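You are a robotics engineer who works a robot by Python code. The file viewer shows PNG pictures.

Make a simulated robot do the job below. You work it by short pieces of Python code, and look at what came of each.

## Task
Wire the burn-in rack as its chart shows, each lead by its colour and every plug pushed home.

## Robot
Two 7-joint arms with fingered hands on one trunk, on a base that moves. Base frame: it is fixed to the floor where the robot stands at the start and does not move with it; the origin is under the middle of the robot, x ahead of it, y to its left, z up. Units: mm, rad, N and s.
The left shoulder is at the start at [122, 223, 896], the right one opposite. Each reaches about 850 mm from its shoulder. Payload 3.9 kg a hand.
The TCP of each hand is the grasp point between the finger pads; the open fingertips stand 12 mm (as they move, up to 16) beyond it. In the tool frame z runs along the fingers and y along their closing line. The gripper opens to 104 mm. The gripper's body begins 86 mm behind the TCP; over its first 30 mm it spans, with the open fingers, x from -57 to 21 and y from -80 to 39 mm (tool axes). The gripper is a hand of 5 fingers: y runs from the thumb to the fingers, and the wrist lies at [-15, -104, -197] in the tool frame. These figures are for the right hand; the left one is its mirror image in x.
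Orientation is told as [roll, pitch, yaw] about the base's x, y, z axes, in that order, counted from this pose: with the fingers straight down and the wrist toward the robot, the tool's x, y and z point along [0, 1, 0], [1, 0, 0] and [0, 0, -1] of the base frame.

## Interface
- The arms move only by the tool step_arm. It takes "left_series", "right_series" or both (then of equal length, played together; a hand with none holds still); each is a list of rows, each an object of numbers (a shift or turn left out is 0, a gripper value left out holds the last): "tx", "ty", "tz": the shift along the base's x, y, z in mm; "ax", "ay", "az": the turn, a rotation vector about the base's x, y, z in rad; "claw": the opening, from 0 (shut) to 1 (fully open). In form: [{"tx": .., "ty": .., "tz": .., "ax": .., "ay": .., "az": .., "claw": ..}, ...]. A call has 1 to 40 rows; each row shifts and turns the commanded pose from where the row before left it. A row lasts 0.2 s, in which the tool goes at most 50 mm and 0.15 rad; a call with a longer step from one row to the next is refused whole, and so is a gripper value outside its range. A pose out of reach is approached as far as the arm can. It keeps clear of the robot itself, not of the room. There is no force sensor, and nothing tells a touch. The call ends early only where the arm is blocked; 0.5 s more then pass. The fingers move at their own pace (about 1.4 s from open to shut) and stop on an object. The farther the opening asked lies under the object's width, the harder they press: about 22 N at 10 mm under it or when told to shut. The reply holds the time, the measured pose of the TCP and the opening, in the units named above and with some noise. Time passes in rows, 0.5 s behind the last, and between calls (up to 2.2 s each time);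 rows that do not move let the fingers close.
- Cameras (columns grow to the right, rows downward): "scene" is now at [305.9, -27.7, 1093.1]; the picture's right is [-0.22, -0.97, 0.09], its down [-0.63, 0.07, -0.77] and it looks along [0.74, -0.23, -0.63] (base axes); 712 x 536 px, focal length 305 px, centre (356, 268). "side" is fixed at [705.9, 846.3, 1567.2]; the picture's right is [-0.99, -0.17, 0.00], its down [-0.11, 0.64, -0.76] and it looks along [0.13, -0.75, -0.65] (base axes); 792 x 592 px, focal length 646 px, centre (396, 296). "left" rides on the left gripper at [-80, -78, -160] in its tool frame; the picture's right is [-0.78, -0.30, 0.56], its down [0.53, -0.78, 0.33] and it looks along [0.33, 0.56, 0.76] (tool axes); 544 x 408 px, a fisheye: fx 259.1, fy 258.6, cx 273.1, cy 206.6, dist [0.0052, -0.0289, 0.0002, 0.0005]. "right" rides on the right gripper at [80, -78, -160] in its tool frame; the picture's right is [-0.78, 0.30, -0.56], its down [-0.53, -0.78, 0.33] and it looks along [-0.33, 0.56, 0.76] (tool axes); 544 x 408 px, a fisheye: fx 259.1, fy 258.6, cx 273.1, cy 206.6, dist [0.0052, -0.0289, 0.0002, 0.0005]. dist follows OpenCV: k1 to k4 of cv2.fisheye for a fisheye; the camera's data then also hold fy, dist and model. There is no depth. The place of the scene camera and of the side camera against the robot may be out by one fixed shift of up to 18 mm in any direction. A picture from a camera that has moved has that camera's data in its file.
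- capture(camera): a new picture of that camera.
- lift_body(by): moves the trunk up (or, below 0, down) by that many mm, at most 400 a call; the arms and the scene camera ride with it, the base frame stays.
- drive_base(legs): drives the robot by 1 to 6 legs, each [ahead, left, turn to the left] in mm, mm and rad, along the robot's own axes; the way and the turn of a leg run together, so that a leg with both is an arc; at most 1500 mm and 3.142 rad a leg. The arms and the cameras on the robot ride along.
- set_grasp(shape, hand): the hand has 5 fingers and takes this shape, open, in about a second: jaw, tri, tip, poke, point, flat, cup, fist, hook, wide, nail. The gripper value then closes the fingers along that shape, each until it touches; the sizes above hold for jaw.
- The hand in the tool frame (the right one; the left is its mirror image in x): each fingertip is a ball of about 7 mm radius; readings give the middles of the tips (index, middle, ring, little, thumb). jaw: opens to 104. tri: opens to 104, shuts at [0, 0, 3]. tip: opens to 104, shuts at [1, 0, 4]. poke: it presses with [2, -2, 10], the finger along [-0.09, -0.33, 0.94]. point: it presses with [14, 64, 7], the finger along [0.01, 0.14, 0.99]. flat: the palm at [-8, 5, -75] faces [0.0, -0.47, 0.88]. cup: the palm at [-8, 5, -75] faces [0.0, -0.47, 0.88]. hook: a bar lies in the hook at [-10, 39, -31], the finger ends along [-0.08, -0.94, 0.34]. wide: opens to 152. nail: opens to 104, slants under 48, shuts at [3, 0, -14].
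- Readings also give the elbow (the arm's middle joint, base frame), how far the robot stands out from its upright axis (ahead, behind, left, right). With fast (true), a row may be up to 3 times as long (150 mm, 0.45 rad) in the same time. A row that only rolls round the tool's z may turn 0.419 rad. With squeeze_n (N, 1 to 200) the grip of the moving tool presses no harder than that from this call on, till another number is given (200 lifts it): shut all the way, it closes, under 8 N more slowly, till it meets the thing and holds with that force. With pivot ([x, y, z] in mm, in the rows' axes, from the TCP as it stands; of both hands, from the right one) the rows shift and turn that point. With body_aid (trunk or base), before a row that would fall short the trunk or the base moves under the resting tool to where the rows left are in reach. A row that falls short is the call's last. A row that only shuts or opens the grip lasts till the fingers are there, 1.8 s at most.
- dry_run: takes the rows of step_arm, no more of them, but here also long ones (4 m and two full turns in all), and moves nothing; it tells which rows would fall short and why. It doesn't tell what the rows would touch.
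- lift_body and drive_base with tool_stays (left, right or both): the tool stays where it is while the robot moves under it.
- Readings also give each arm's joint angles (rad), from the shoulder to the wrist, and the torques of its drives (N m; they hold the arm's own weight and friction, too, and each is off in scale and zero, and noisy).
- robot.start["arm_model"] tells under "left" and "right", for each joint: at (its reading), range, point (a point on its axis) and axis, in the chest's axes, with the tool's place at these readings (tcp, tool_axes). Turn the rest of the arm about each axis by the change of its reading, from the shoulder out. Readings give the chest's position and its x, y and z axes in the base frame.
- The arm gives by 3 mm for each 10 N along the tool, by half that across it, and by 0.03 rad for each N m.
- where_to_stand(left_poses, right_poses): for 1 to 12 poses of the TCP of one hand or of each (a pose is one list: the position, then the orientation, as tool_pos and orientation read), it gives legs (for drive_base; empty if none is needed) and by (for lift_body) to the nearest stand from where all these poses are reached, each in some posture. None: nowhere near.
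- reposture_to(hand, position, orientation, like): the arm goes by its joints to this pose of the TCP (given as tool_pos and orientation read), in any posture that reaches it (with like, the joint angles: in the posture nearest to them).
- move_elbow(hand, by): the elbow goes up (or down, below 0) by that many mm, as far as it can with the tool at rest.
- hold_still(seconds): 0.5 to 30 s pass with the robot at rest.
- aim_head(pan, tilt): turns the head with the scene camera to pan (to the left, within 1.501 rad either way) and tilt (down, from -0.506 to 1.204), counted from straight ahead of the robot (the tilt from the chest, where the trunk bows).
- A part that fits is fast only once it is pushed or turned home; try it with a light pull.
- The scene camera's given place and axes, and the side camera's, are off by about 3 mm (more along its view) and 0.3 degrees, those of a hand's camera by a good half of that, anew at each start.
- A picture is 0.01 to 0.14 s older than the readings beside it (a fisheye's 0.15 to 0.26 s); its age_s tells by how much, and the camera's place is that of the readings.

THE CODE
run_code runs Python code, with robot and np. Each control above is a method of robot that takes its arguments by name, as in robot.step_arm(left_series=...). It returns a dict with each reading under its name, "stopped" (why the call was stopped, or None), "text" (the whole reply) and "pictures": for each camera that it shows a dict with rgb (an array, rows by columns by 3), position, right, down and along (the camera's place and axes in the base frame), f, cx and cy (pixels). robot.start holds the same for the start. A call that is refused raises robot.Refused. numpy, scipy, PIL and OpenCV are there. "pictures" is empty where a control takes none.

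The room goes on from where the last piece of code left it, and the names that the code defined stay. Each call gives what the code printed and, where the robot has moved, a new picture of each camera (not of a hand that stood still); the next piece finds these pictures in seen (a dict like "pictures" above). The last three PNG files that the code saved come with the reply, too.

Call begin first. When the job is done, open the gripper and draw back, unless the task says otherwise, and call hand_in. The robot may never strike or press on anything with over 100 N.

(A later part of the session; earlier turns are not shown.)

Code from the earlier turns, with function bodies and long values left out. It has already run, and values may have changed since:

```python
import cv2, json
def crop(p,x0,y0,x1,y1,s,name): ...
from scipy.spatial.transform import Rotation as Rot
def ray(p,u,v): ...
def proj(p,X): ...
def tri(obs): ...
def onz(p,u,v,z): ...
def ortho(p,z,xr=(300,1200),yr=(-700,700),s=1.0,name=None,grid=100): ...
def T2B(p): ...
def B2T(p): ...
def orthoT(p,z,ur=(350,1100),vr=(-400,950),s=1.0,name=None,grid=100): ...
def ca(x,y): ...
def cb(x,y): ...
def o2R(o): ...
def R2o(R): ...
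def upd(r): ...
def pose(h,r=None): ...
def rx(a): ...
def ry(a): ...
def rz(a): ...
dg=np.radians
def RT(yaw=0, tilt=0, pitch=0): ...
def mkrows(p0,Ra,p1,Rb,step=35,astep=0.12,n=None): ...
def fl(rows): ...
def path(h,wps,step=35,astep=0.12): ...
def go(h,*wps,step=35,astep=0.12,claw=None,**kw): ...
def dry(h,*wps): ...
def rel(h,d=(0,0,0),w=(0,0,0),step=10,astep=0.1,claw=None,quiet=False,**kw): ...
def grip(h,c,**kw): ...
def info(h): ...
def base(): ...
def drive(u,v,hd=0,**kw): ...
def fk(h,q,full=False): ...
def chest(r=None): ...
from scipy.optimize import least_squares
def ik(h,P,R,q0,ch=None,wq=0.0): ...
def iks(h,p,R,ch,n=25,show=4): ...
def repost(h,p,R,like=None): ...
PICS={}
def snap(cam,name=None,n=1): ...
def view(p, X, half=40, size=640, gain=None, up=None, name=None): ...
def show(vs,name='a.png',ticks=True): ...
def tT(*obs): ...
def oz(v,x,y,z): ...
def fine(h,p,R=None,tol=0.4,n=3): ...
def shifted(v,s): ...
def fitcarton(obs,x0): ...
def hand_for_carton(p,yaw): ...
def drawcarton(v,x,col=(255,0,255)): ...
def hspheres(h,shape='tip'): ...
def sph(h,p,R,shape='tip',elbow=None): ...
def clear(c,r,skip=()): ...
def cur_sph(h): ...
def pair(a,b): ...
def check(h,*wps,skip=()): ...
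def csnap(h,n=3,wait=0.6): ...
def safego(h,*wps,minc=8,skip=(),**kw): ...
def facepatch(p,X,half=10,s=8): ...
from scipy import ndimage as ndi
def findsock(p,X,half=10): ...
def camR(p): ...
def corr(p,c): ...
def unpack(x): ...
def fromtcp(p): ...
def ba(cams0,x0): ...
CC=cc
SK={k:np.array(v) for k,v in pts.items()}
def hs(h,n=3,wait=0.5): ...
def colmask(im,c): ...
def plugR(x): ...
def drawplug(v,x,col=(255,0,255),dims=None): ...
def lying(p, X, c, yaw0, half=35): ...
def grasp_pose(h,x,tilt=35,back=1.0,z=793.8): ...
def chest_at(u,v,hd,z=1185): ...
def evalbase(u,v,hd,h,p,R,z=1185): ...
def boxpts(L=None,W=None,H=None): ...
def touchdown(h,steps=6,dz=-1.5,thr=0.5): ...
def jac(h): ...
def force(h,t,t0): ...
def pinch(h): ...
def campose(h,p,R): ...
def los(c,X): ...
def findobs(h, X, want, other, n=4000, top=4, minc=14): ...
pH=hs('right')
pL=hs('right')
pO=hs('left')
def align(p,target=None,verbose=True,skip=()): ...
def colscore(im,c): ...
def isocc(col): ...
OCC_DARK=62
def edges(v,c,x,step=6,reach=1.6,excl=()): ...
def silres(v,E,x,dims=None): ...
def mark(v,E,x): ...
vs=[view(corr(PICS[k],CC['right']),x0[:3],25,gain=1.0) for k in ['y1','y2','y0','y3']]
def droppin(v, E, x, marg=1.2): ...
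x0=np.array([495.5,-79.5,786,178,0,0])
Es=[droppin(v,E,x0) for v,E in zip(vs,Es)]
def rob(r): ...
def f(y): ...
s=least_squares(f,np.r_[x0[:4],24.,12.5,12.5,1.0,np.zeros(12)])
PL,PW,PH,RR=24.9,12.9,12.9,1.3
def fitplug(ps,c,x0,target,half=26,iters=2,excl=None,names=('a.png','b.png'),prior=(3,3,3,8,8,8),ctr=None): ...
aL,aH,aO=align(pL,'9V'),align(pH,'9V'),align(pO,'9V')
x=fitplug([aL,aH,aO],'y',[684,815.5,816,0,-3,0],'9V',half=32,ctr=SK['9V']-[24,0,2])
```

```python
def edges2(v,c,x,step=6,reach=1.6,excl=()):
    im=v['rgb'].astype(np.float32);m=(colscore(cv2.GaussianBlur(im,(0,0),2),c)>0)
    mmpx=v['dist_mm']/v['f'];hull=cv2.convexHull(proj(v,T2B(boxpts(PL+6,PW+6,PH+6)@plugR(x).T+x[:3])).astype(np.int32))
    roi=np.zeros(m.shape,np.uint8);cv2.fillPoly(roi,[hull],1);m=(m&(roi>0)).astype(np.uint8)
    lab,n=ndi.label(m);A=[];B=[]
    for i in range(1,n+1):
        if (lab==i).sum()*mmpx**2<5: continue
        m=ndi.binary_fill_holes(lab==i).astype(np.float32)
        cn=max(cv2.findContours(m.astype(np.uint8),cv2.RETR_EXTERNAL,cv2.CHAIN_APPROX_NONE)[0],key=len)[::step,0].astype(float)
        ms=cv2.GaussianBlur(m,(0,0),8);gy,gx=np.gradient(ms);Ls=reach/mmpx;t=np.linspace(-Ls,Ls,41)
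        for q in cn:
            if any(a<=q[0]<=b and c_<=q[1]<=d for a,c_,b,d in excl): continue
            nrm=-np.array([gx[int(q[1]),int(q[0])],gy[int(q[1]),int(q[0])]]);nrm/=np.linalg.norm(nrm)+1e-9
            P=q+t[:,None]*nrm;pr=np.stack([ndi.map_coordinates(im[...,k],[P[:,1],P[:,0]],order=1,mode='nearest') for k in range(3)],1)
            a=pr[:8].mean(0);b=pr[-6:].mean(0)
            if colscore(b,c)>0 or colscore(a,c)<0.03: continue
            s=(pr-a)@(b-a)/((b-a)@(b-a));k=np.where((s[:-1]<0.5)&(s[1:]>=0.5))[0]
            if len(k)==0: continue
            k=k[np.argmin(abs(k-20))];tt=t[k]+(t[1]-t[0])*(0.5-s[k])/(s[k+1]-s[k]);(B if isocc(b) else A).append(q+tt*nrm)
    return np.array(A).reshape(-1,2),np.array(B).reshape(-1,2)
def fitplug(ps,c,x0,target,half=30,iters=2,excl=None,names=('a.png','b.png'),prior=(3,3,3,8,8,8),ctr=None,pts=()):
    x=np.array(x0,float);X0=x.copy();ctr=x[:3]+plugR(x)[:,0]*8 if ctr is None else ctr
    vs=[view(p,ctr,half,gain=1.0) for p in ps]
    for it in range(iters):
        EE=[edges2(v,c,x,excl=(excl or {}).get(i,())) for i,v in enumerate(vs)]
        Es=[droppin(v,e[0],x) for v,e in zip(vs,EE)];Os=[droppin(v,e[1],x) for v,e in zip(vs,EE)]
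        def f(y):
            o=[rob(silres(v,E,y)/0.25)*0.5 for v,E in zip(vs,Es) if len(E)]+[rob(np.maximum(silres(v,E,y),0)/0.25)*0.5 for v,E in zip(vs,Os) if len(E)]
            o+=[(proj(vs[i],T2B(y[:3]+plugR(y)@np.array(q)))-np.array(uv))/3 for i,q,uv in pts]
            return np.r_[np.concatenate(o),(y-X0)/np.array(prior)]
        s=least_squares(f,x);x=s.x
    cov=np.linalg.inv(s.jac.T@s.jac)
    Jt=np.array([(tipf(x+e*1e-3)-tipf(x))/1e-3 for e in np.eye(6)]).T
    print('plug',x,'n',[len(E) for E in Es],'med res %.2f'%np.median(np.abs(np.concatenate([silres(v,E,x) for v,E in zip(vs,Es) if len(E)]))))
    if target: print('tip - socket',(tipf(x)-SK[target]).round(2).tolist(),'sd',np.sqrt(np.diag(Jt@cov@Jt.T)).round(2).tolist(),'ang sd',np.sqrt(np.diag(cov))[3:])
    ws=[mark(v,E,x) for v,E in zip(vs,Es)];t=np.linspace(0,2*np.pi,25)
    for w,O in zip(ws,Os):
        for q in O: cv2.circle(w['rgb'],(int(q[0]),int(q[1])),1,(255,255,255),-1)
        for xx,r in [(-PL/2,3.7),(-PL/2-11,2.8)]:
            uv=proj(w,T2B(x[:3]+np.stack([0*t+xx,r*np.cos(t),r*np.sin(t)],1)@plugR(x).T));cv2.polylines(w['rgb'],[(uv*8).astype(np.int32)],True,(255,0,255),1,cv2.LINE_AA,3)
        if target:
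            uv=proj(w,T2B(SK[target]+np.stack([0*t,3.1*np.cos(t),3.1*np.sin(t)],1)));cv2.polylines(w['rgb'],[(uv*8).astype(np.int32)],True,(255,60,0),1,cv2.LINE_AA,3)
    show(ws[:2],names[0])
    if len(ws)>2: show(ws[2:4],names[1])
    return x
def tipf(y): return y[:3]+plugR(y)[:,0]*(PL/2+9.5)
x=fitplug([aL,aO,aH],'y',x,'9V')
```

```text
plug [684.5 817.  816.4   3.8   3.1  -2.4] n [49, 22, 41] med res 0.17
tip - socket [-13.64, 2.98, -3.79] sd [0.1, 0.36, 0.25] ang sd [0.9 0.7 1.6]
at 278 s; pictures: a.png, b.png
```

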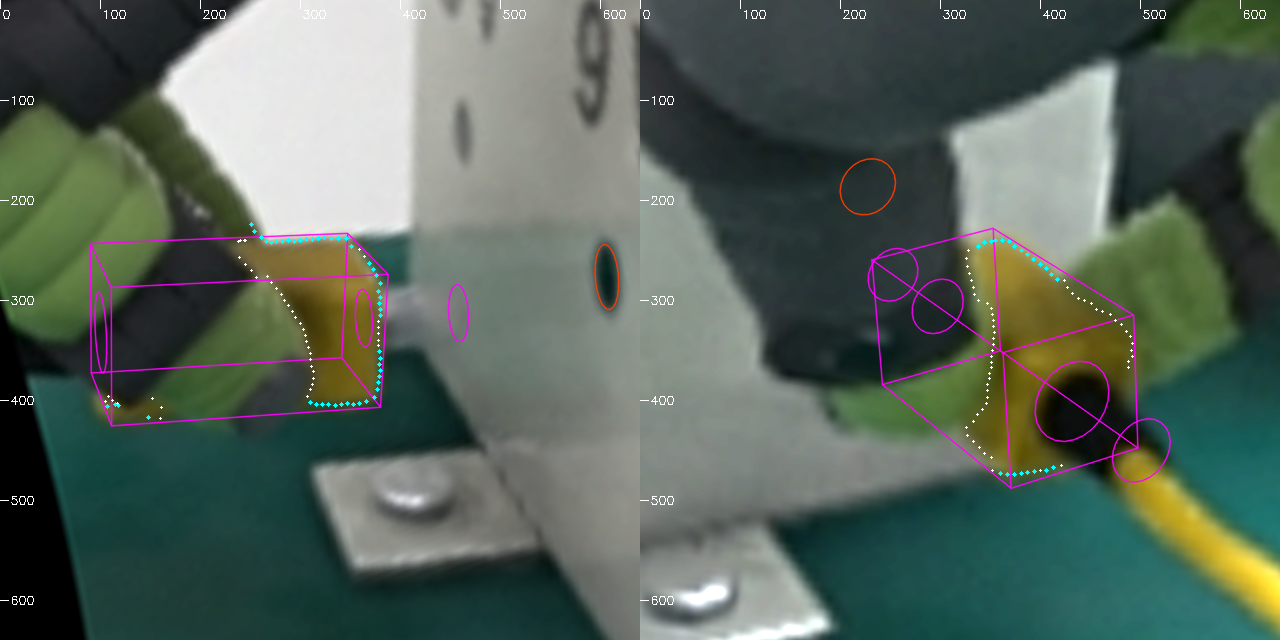

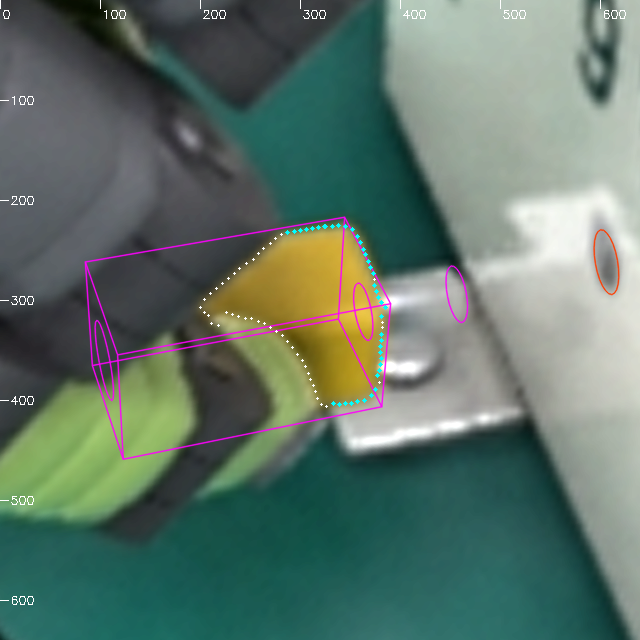

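```python
def moveplug(h,x,d,dyaw=0,dpitch=0,step=3):
    w=np.array([0,dg(dpitch),dg(dyaw)]);Rw=Rot.from_rotvec(w).as_matrix();tip=tipf(np.array(x));P=B2T(pose(h)[0])
    dd=np.array(d)+(Rw-np.eye(3))@(P-tip);rel(h,dd,w,step=step,astep=0.03)
    y=np.array(x,float);y[:3]=tip+d+Rw@(y[:3]-tip);y[3]+=dyaw;y[4]+=dpitch;return y
x[3]=1.5;x[4]=2.5;x[1]=817.2
x=moveplug('left',x,[9.5,-2.3,3.7],-1.9,-2.5)
aL=align(hs('right',4),'9V');aO=align(hs('left',4),'9V')
x=fitplug([aL,aO],'y',x,'9V')
```

```text
left T [688.4 813.8 826. ] ypr [-92.1   0.2  37.6] open 12.4 q [1.12, 1.04, -1.54, 1.75, 1.62, -0.38, -1.36] elb [ 364.2 1101.7 1101.1]
align [('9V', [2.6, -2.3]), ('IN', [1.1, -2.3])] shift [ 0.9 -0.4  1.3] res 0.1
align [('5V', [-0.0, -1.1]), ('LOW', [-0.3, -0.6]), ('MID', [-0.2, -0.7]), ('HIGH', [-0.3, -0.5]), ('A', [1.2, 0.1]), ('B', [3.6, -0.2])] shift [0.5 0.2 0.6] res 1.7
plug [693.3 814.2 819.8   2.    0.9  -1.3] n [56, 29] med res 0.12
tip - socket [-4.77, -0.51, 0.4] sd [0.12, 0.47, 0.23] ang sd [1.1 0.6 1.6]
at 281 s; pictures: scene, left, side, a.png
```

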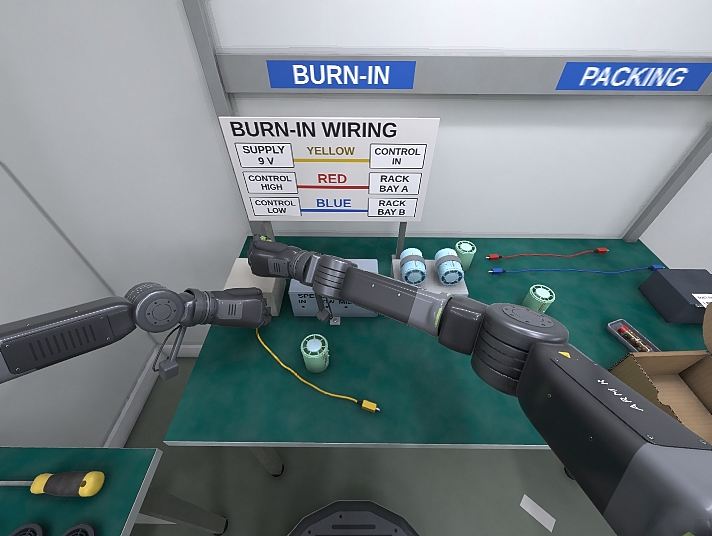

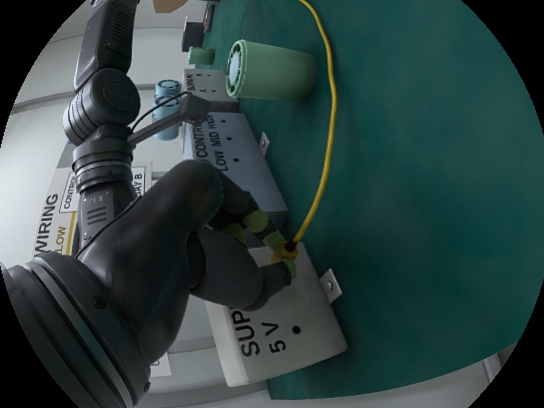

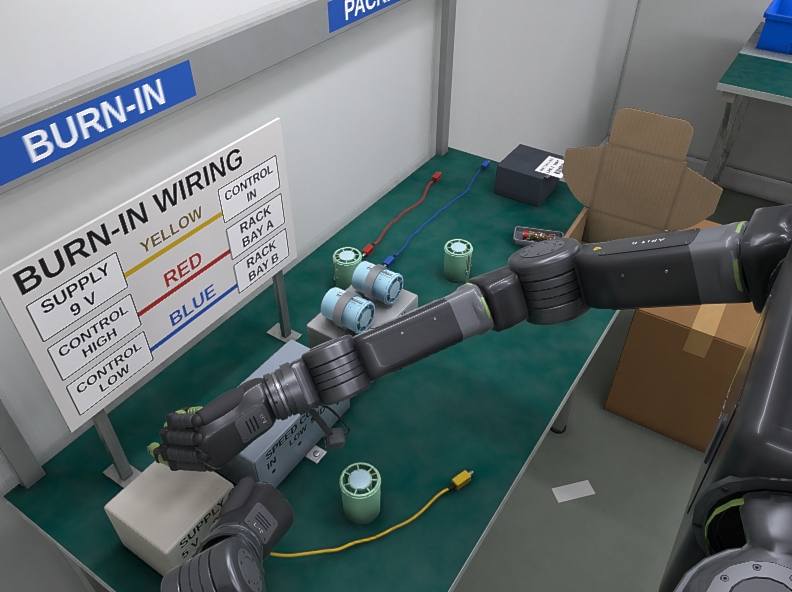

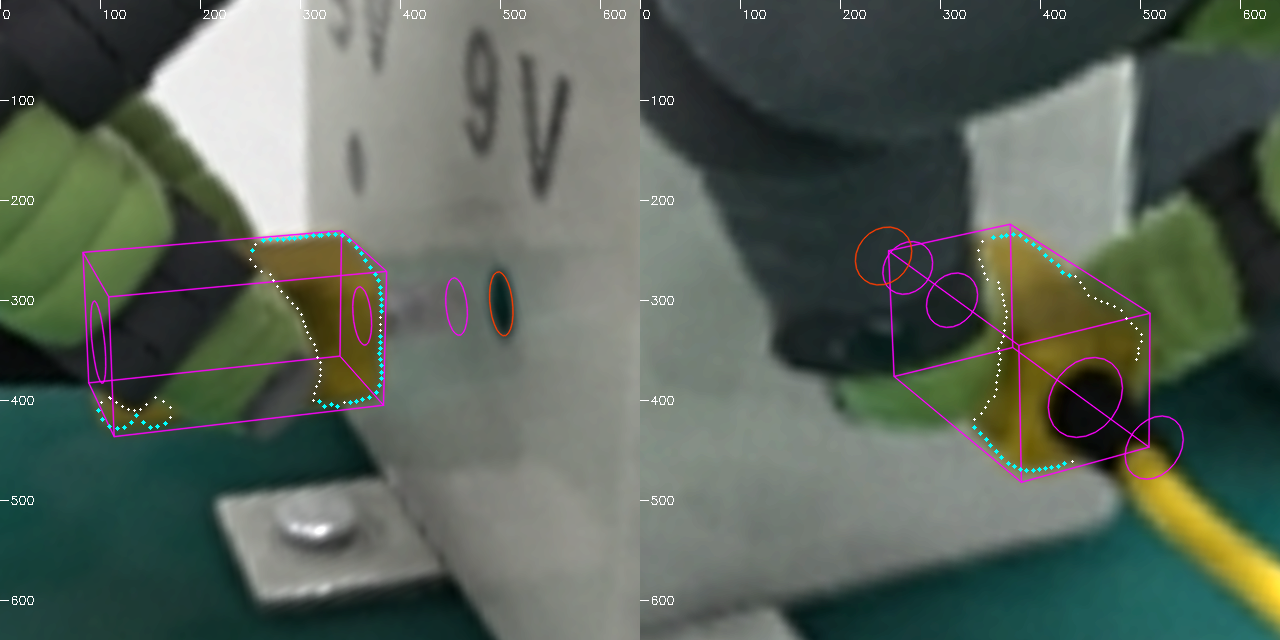

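```python
def tq(h,n=2):
    return np.mean([upd(robot.hold_still(seconds=0.5))[h+'_joint torques'] for i in range(n)],0)
AX=np.array([1,-0.007,0])
def push(h,n,step=1.0,fmax=6,t0=None):
    if t0 is None: t0=T0[h]
    for i in range(n):
        r=rel(h,AX*step,quiet=True);F=force(h,r[h+'_joint torques'],t0);ft=r[h+'_fingertips']
        print(B2T(r[h+'_tool_pos']),'F',F,ft[0],ft[4],r[h+'_opening'])
        if np.linalg.norm(F)>fmax or r.get('stopped'): break
    return F
rel('left',(2,0.6,-0.3),quiet=True);T0={'left':tq('left')}
push('left',8,1.0,6)
x[:3]+=[6,0.6,-0.3]
aL=align(hs('right',4),'9V');aO=align(hs('left',4),'9V')
x=fitplug([aL,aO],'y',x,'9V')
```

```text
[690.1 814.6 825.8] F [-0.3  0.4  0.7] [-0.2, 10.0, 2.7] [-0.8, -10.7, 2.7] 13.0
[692.4 814.7 826.4] F [ 0.6 -0.3 -0.4] [-0.2, 10.0, 2.7] [-0.8, -10.7, 2.7] 13.0
[694.  814.8 826.1] F [-0.2  0.2  0.6] [-0.2, 10.0, 2.7] [-0.8, -10.7, 2.7] 13.0
[693.  813.6 824.8] F [ 0.2  0.6 -0.7] [-0.2, 10.0, 2.7] [-0.8, -10.7, 2.7] 13.1
[695.5 815.  825.4] F [-1.2  0.6  0.2] [-0.2, 10.0, 2.7] [-0.8, -10.7, 2.7] 13.1
[695.7 815.1 825.5] F [-0.8  0.  -0.9] [-0.2, 10.0, 2.7] [-0.8, -10.7, 2.7] 13.1
[696.5 814.2 825.5] F [-3.   0.3  0.5] [-0.2, 10.0, 2.7] [-0.8, -10.7, 2.7] 13.1
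[697.1 814.2 825.7] F [-2.9 -0.  -0.4] [-0.2, 10.0, 2.7] [-0.8, -10.7, 2.7] 13.0
align [('IN', [1.0, -2.1])] shift [ 1.1 -0.1  0.9] res 0.1
align [('5V', [-0.5, -2.1]), ('IN', [-2.2, -2.1]), ('LOW', [-2.9, -1.9]), ('MID', [-3.4, -2.0]), ('HIGH', [-3.8, -1.8]), ('B', [-2.7, -1.6])] shift [1.9 0.2 0.9] res 1.9
plug [700.7 815.6 819.3   3.1   2.4  -2.4] n [38, 18] med res 0.16
tip - socket [2.57, 1.26, -0.68] sd [0.15, 1.0, 0.43] ang sd [2.  0.9 1.8]
at 288 s; pictures: scene, left, side, a.png
```

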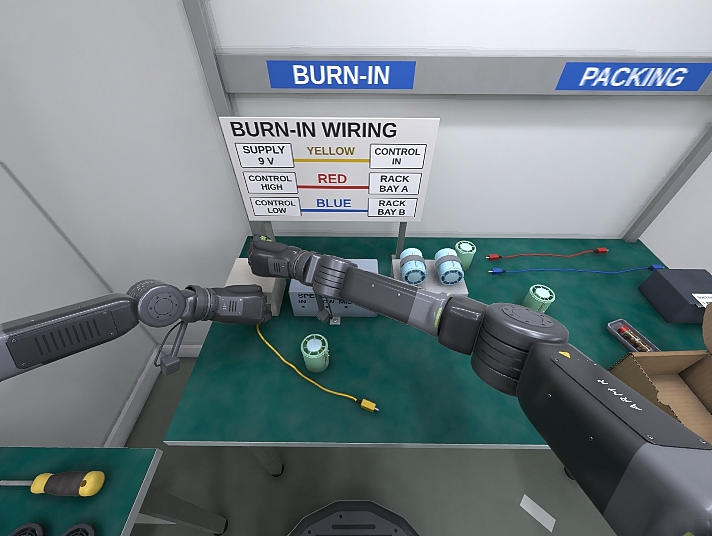

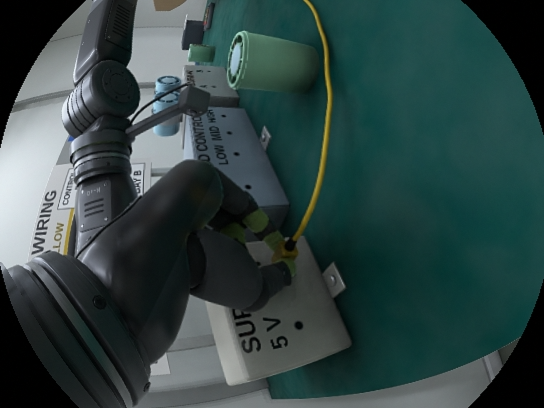

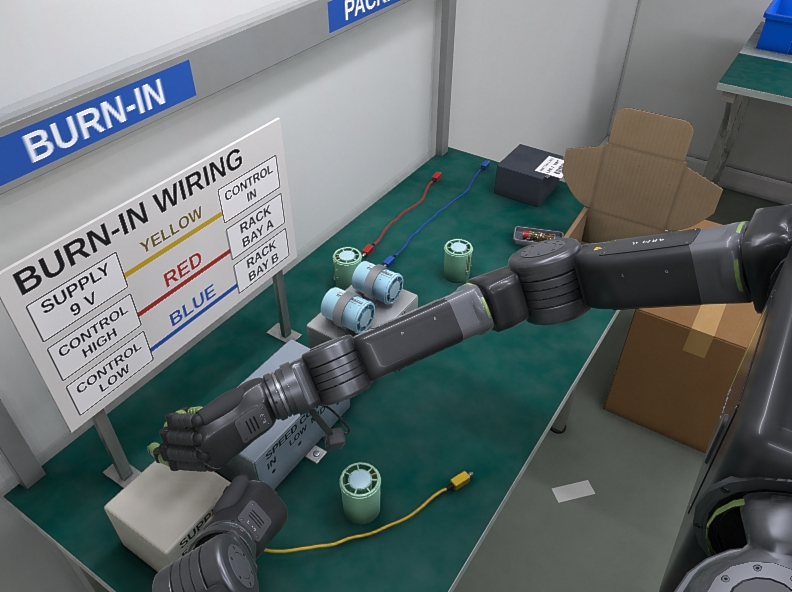

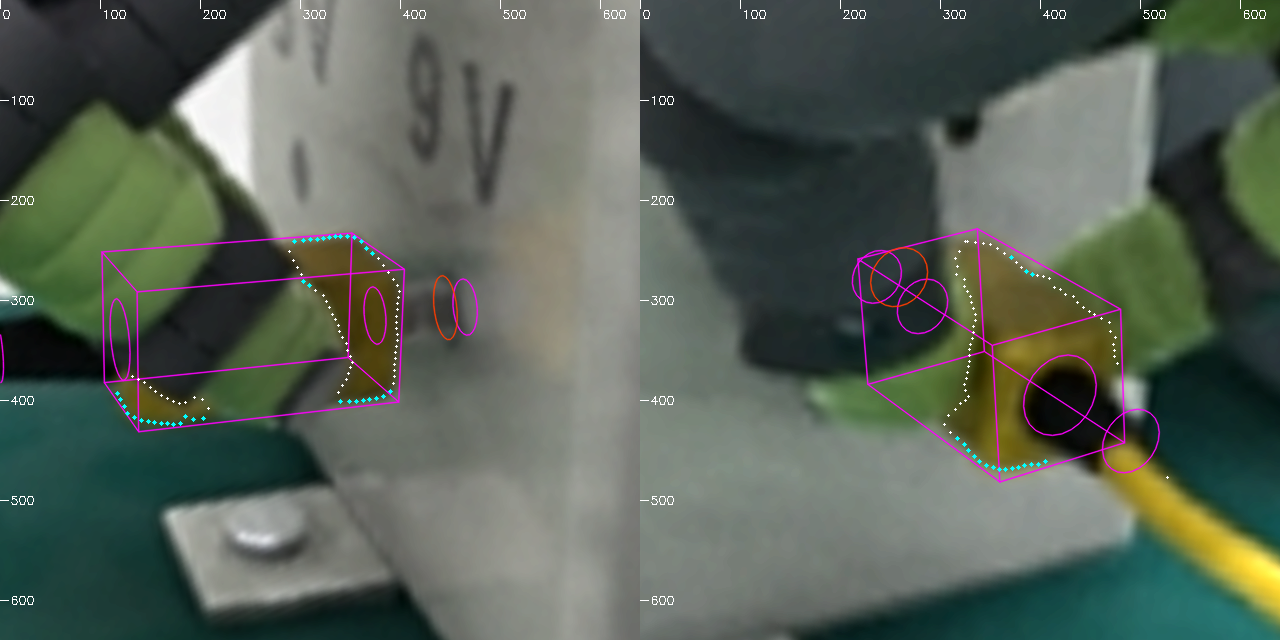

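```python
push('left',6,1.0,10)
x[:3]+=[4,0,0]
obs_raw=hs('right',4);ALs=aL
def same(p,ref):
    q=dict(ref);q['rgb']=p['rgb'];return q
aL=align(obs_raw,'9V');aO=align(hs('left',4),'9V')
x=fitplug([aL,aO],'y',x,'9V')
```

```text
[696.7 814.7 826.4] F [-3.2 -0.1 -0.6] [-0.2, 10.0, 2.7] [-0.8, -10.7, 2.7] 13.0
[698.7 815.1 825.6] F [-5.   0.1  0.7] [-0.2, 10.0, 2.7] [-0.8, -10.7, 2.7] 13.0
[699.3 814.8 825.2] F [-6.3  0.4  0.2] [-0.2, 10.0, 2.7] [-0.8, -10.7, 2.7] 12.1
[699.8 814.8 825. ] F [-7.9  0.4  1.1] [-0.2, 10.0, 2.7] [-0.8, -10.7, 2.7] 12.1
[701.1 814.9 825.7] F [-8.9  0.9  1.6] [-0.2, 10.0, 2.7] [-1.7, -11.4, 1.7] 12.1
[701.1 814.9 825.5] F [-9.   0.9  1.2] [-0.2, 10.0, 2.7] [-1.7, -11.4, 1.7] 12.4
align [('IN', [-1.2, -0.0])] shift [-0.3  0.9  0.3] res 0.1
align [('5V', [-1.5, -0.1]), ('IN', [-1.3, -0.1]), ('LOW', [-1.1, -0.0]), ('MID', [-1.0, -0.1]), ('HIGH', [-1.0, 0.2]), ('A', [0.7, 0.7]), ('B', [2.0, 0.3])] shift [-0.1  1.7  0.3] res 1.0
plug [702.8 814.9 819.2  -0.1   0.1  -3.9] n [28, 11] med res 0.10
tip - socket [4.77, -0.63, 0.1] sd [0.15, 1.53, 0.71] ang sd [3.  1.5 1.9]
at 292 s; pictures: scene, side, a.png
```

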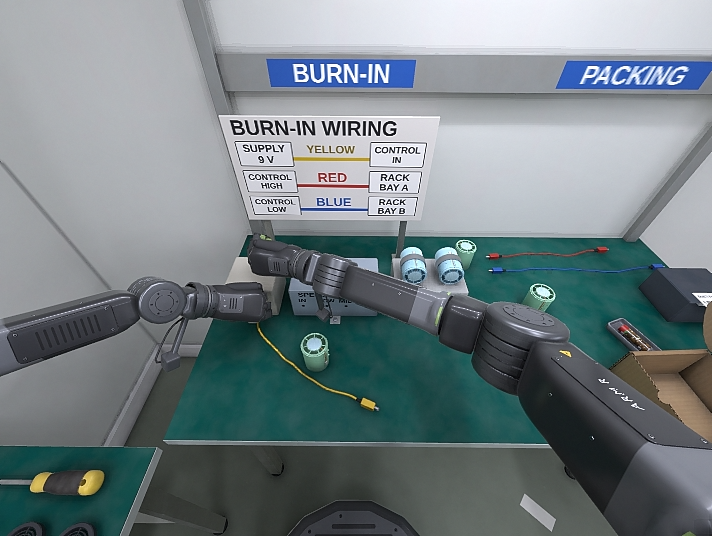

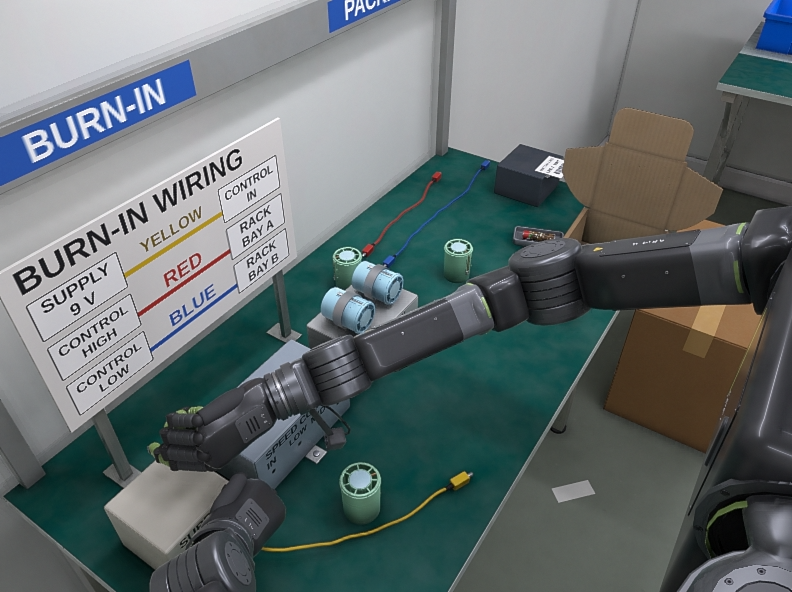

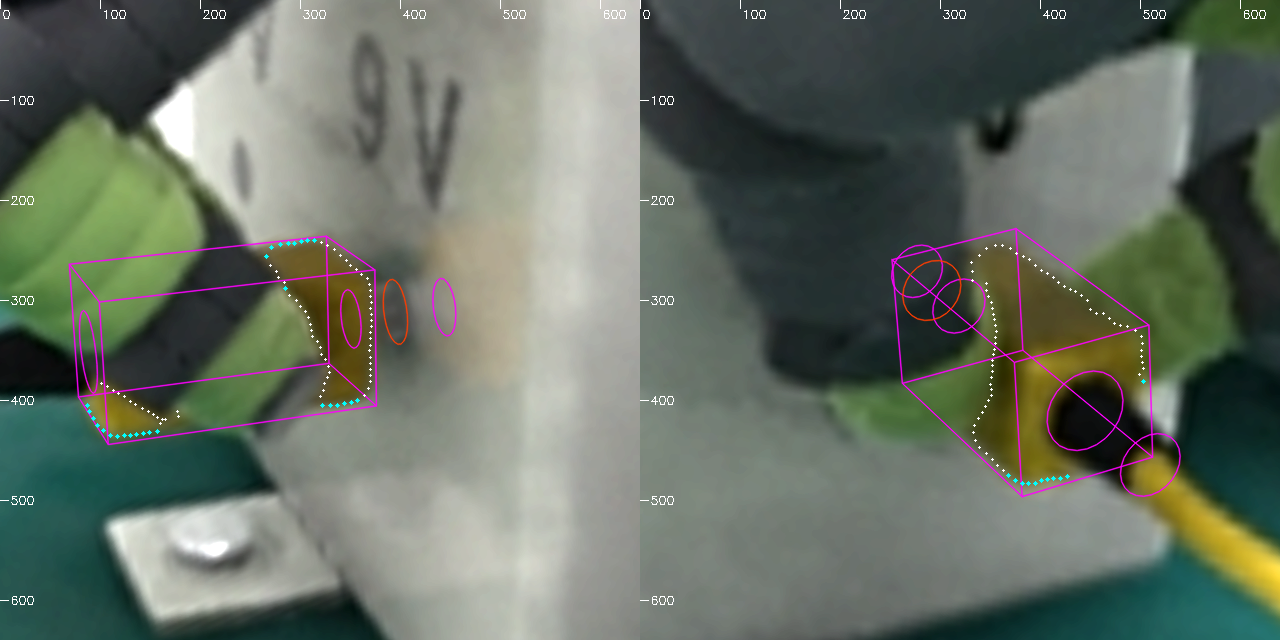

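```python
push('left',6,1.0,16)
x[:3]+=[3,0,0]
aL=align(hs('right',4),'9V');aO=align(hs('left',4),'9V')
x=fitplug([aL,aO],'y',x,'9V')
show([view(aL,SK['9V']+[-10,0,30],70)],'c.png')
```

```text
[699.8 813.9 826.1] F [-9.8  0.7  1.6] [-1.9, 9.7, 2.3] [-1.7, -11.4, 1.7] 12.5
[699.8 814.1 826.3] F [-9.2  0.1  0.6] [-1.9, 9.7, 2.3] [-1.7, -11.4, 1.7] 12.5
[704.5 815.  825.1] F [-8.8  1.9  2.4] [-1.9, 9.7, 2.3] [-1.0, -11.2, 1.4] 12.5
[703.9 814.8 826.4] F [-7.4  0.3  0.5] [-1.9, 9.7, 2.3] [-1.0, -11.2, 1.4] 12.5
[705.6 814.9 825.9] F [-10.3   0.8   2.6] [-1.9, 9.7, 2.3] [-1.0, -11.2, 1.4] 12.5
[705.6 814.8 826. ] F [-10.    1.7   1.2] [-1.9, 9.7, 2.3] [-1.0, -11.2, 1.4] 12.5
align [('IN', [-1.2, -0.0])] shift [-0.3  0.9  0.3] res 0.1
align [('5V', [-0.3, -1.4]), ('IN', [-0.8, -1.2]), ('LOW', [-1.1, -1.0]), ('MID', [-1.2, -1.1]), ('HIGH', [-1.2, -0.7]), ('A', [0.1, -0.3]), ('B', [0.4, 0.0])] shift [0.7 0.2 0.8] res 0.9
plug [707.3 815.  819.1  -1.9   0.6  -1.1] n [24, 8] med res 0.12
tip - socket [9.25, -1.21, -0.2] sd [0.17, 1.47, 0.64] ang sd [2.9 1.3 2. ]
at 296 s; pictures: scene, left, side, a.png, c.png
```

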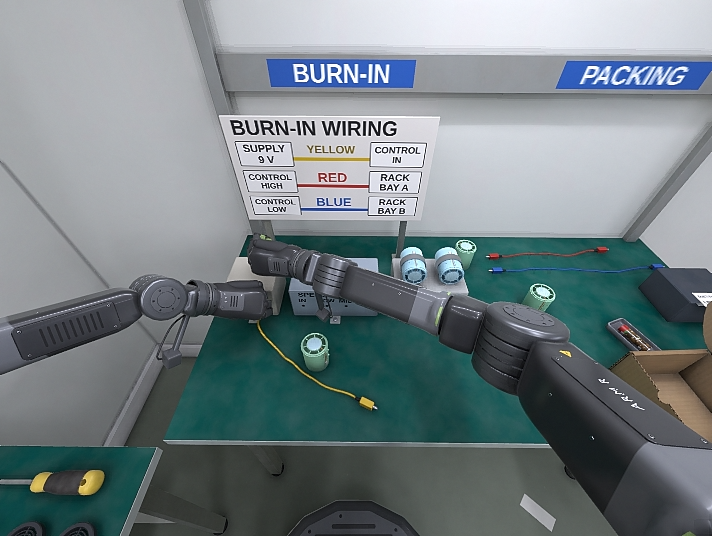

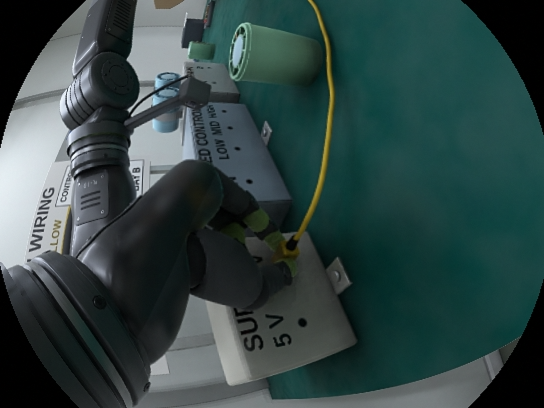

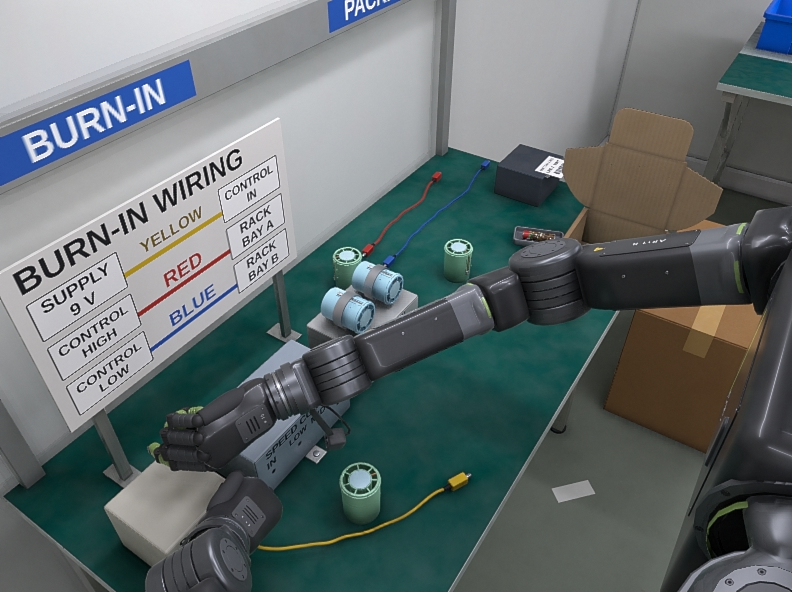

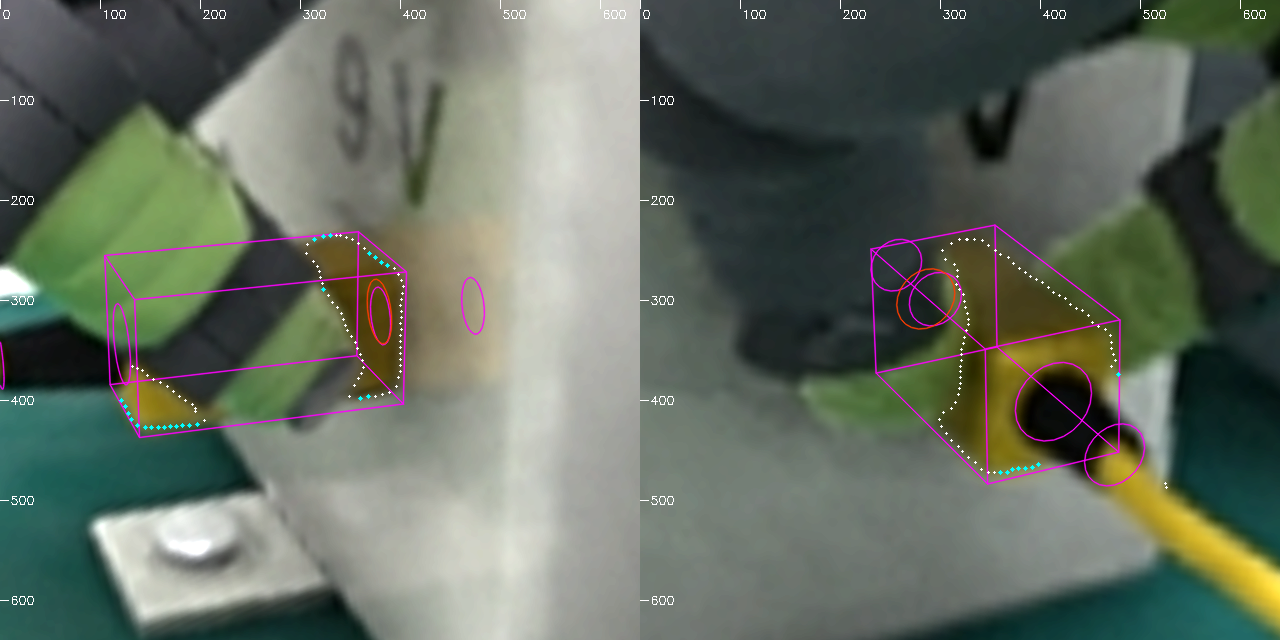

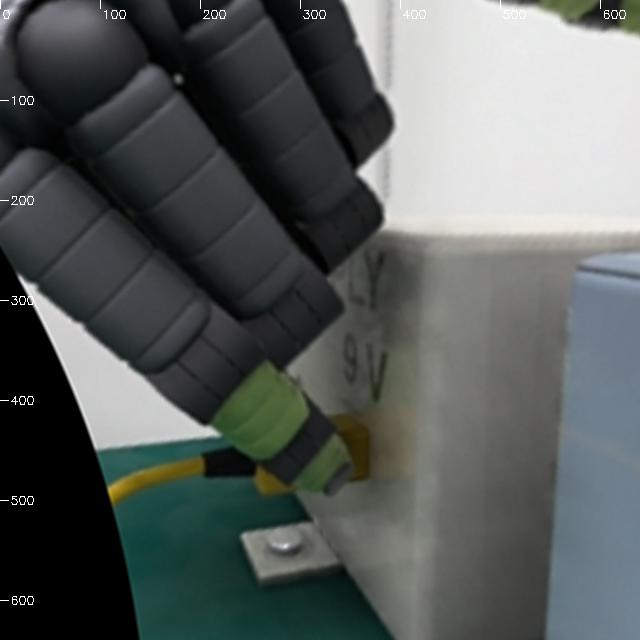

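```python
push('left',5,1.0,16)
aL=align(hs('right',4),'9V');aO=align(hs('left',4),'9V')
x=fitplug([aL,aO],'y',x,'9V')
```

```text
[705.8 814.9 825.9] F [-11.8   0.8   2.3] [-1.9, 9.7, 2.3] [-1.0, -11.2, 1.4] 12.5
[706.  814.8 826. ] F [-13.1   1.8   1.6] [-1.9, 9.7, 2.3] [-1.9, -10.5, 2.3] 12.5
[706.6 814.2 825.7] F [-14.8   2.3   1.4] [-1.9, 9.7, 2.3] [-1.9, -10.5, 2.3] 12.4
[706.7 814.2 825.7] F [-15.3   2.3   1.4] [-1.9, 9.7, 2.3] [-1.9, -10.5, 2.3] 12.4
[707.1 814.4 825.8] F [-16.7   2.1   1.1] [-1.9, 9.7, 2.3] [-1.9, -10.5, 2.3] 12.7
align [('IN', [0.1, 0.1])] shift [-0.  -0.1 -0.1] res 0.0
align [('5V', [-0.4, -1.8]), ('IN', [-0.8, -1.7]), ('LOW', [-0.9, -1.6]), ('MID', [-0.9, -1.5]), ('HIGH', [-0.9, -1.4]), ('A', [0.4, -1.0]), ('B', [0.9, -0.7])] shift [0.6 0.4 1.3] res 0.7
plug [707.2 814.9 819.   -2.    1.3  -1.2] n [22, 12] med res 0.12
tip - socket [9.19, -1.37, -0.52] sd [0.17, 1.3, 0.6] ang sd [2.5 1.2 1.9]
at 300 s; pictures: scene, side, a.png
```

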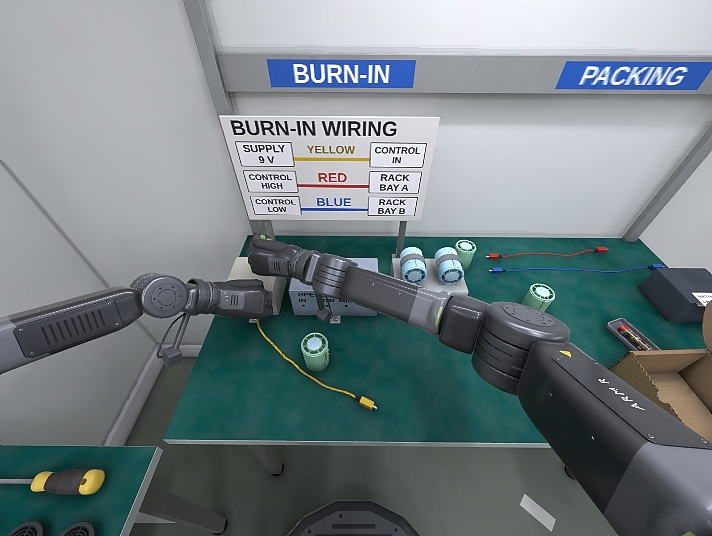

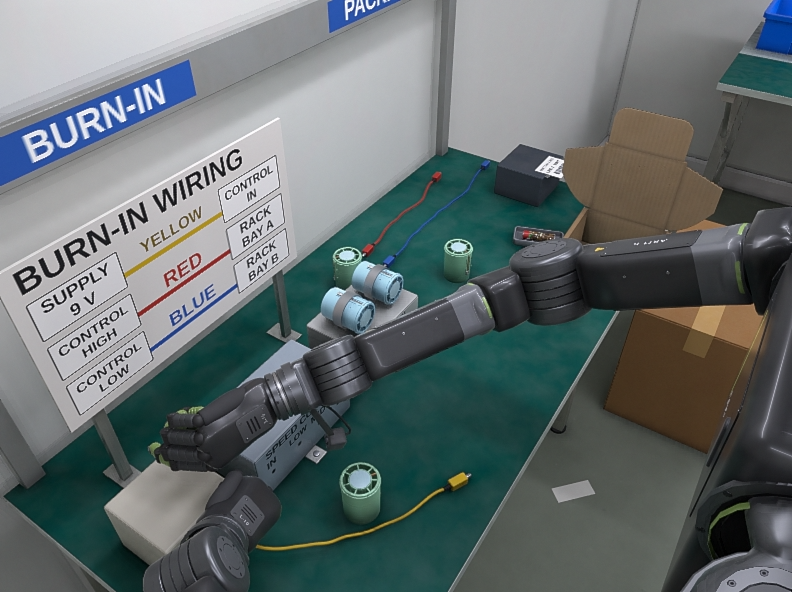

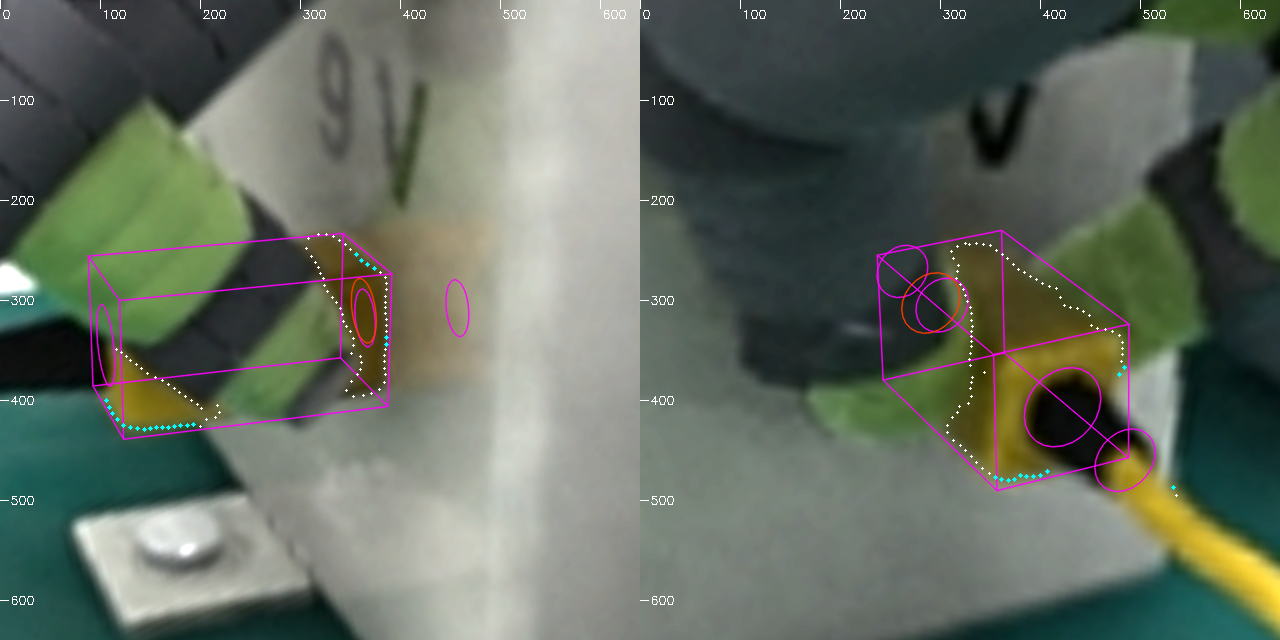

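```python
def unload(h,pull=1.5,n=16):
    for i in range(n):
        r=rel(h,-AX*1.0,quiet=True);F=force(h,r[h+'_joint torques'],T0[h]);print(B2T(r[h+'_tool_pos']),'F',F)
        if F[0]>pull: break
unload('left')
aL=align(hs('right',4),'9V');aO=align(hs('left',4),'9V')
x=fitplug([aL,aO],'y',x,'9V')
```

```text
[706.8 813.9 827.1] F [-17.6   3.9   3.4]
[706.5 813.9 827.1] F [-14.    1.9   1. ]
[706.4 814.  827.1] F [-13.3   1.6   1.8]
[706.2 813.9 827. ] F [-11.1   2.3   1.6]
[706.2 813.9 827. ] F [-11.2   2.2   2.1]
[705.9 814.6 826.2] F [-10.    2.8   2.1]
[705.6 814.8 826.1] F [-6.9  0.7  0.2]
[705.3 814.8 826. ] F [-6.1  2.1  1.1]
[705.3 814.8 826. ] F [-6.   1.9  1.4]
[703.5 815.4 826.4] F [-3.6  1.6 -0.7]
[703.3 815.4 826.4] F [-2.5  2.2  0.1]
[703.1 815.4 826.4] F [ 0.2  1.  -1.9]
[704.5 815.2 827.1] F [ 0.2  2.2 -1.7]
[704.1 815.3 826.8] F [ 2.6  1.1 -1.7]
align [('IN', [0.9, -1.6])] shift [ 0.8 -0.2  0.7] res 0.1
align [('5V', [0.5, -1.2]), ('IN', [0.2, -1.1]), ('LOW', [0.0, -0.9]), ('MID', [-0.1, -1.0]), ('HIGH', [-0.2, -0.8]), ('A', [0.3, -0.0]), ('B', [2.5, -0.9])] shift [ 0.5 -0.5  0.8] res 1.7
plug [707.6 814.6 818.8  -1.8   0.9  -1.2] n [24, 6] med res 0.08
tip - socket [9.55, -1.55, -0.55] sd [0.18, 1.63, 0.71] ang sd [3.1 1.4 2.2]
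at 306 s; pictures: scene, side, a.png
```

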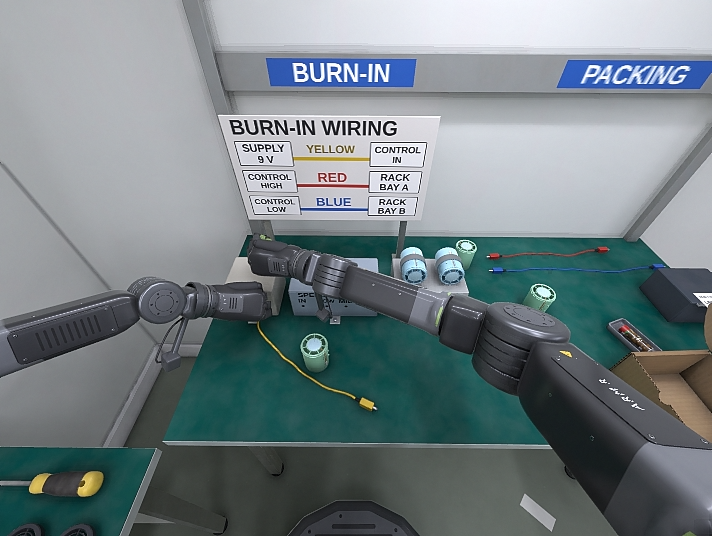

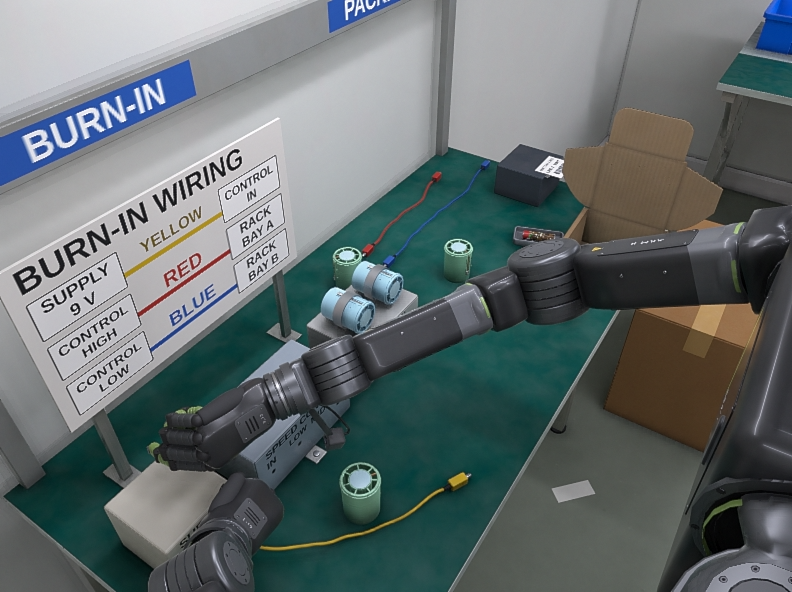

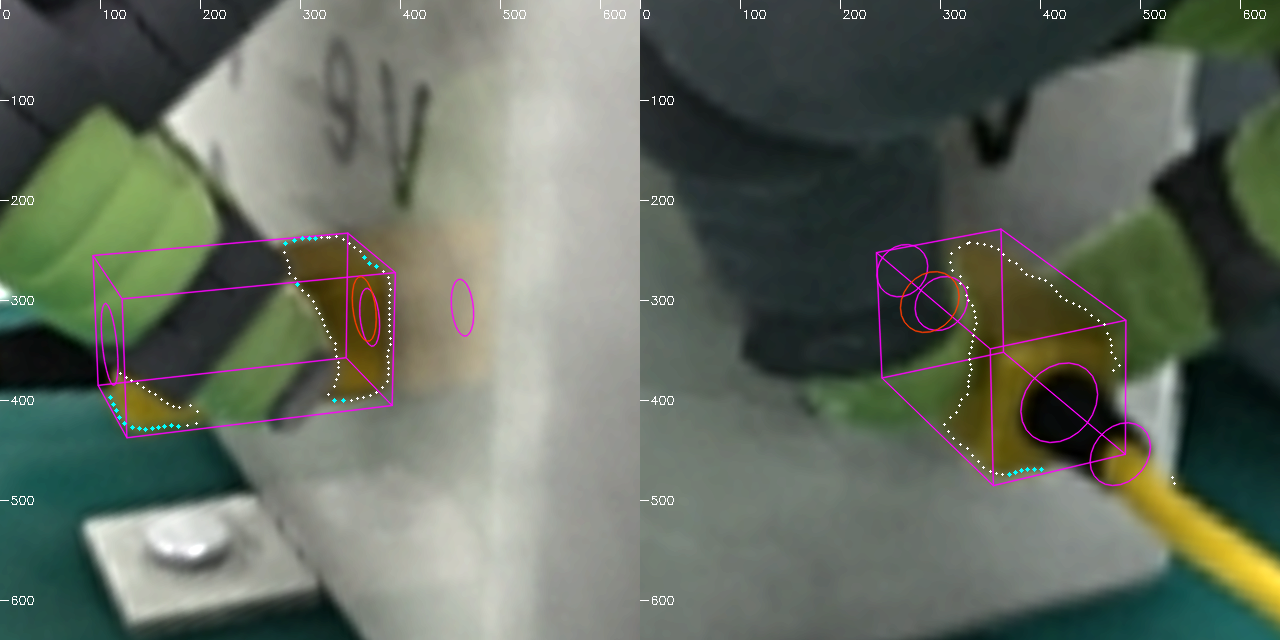

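```python
rel('left',(0.7,0,0),quiet=True)
def release(h):
    upd(robot.step_arm(**{h+'_series':[{'claw':c} for c in [0.1,0.17,0.24,0.31]]}))
    rel(h,(-14,0,22),step=6,quiet=True);rel(h,(-20,0,35),step=12)
release('left')
go('left',([640,870,930],None),step=15)
aL=align(hs('right',4),'9V');aO=align(hs('left',4),'9V')
x=fitplug([aL,aO],'y',x,'9V')
```

```text
left T [667.5 812.9 881.9] ypr [-92.2   0.1  37.7] open 34.6 q [1.23, 1.15, -1.54, 1.93, 1.53, -0.47, -1.18] elb [ 344.2 1115.  1125.9]
left T [640.1 869.7 933.2] ypr [-92.3   0.2  37.7] open 34.6 q [1.25, 1.35, -1.45, 2.0, 1.8, -0.58, -1.42] elb [ 284.8 1142.2 1151.6]
align [('5V', [1.5, -1.7]), ('IN', [0.9, -1.6])] shift [ 0.3 -0.7  1.2] res 0.3
align [('5V', [-1.2, -0.7]), ('IN', [-1.2, -0.5]), ('LOW', [-1.2, -0.0]), ('MID', [-1.2, -0.1]), ('A', [0.5, 0.8]), ('B', [1.7, 0.8])] shift [0.3 1.  0.3] res 1.2
plug [707.3 815.2 819.1  -1.7   0.1  -5.2] n [117, 92] med res 0.14
tip - socket [9.24, -0.97, 0.06] sd [0.1, 0.24, 0.19] ang sd [0.6 0.5 0.8]
at 314 s; pictures: scene, left, side, a.png
```

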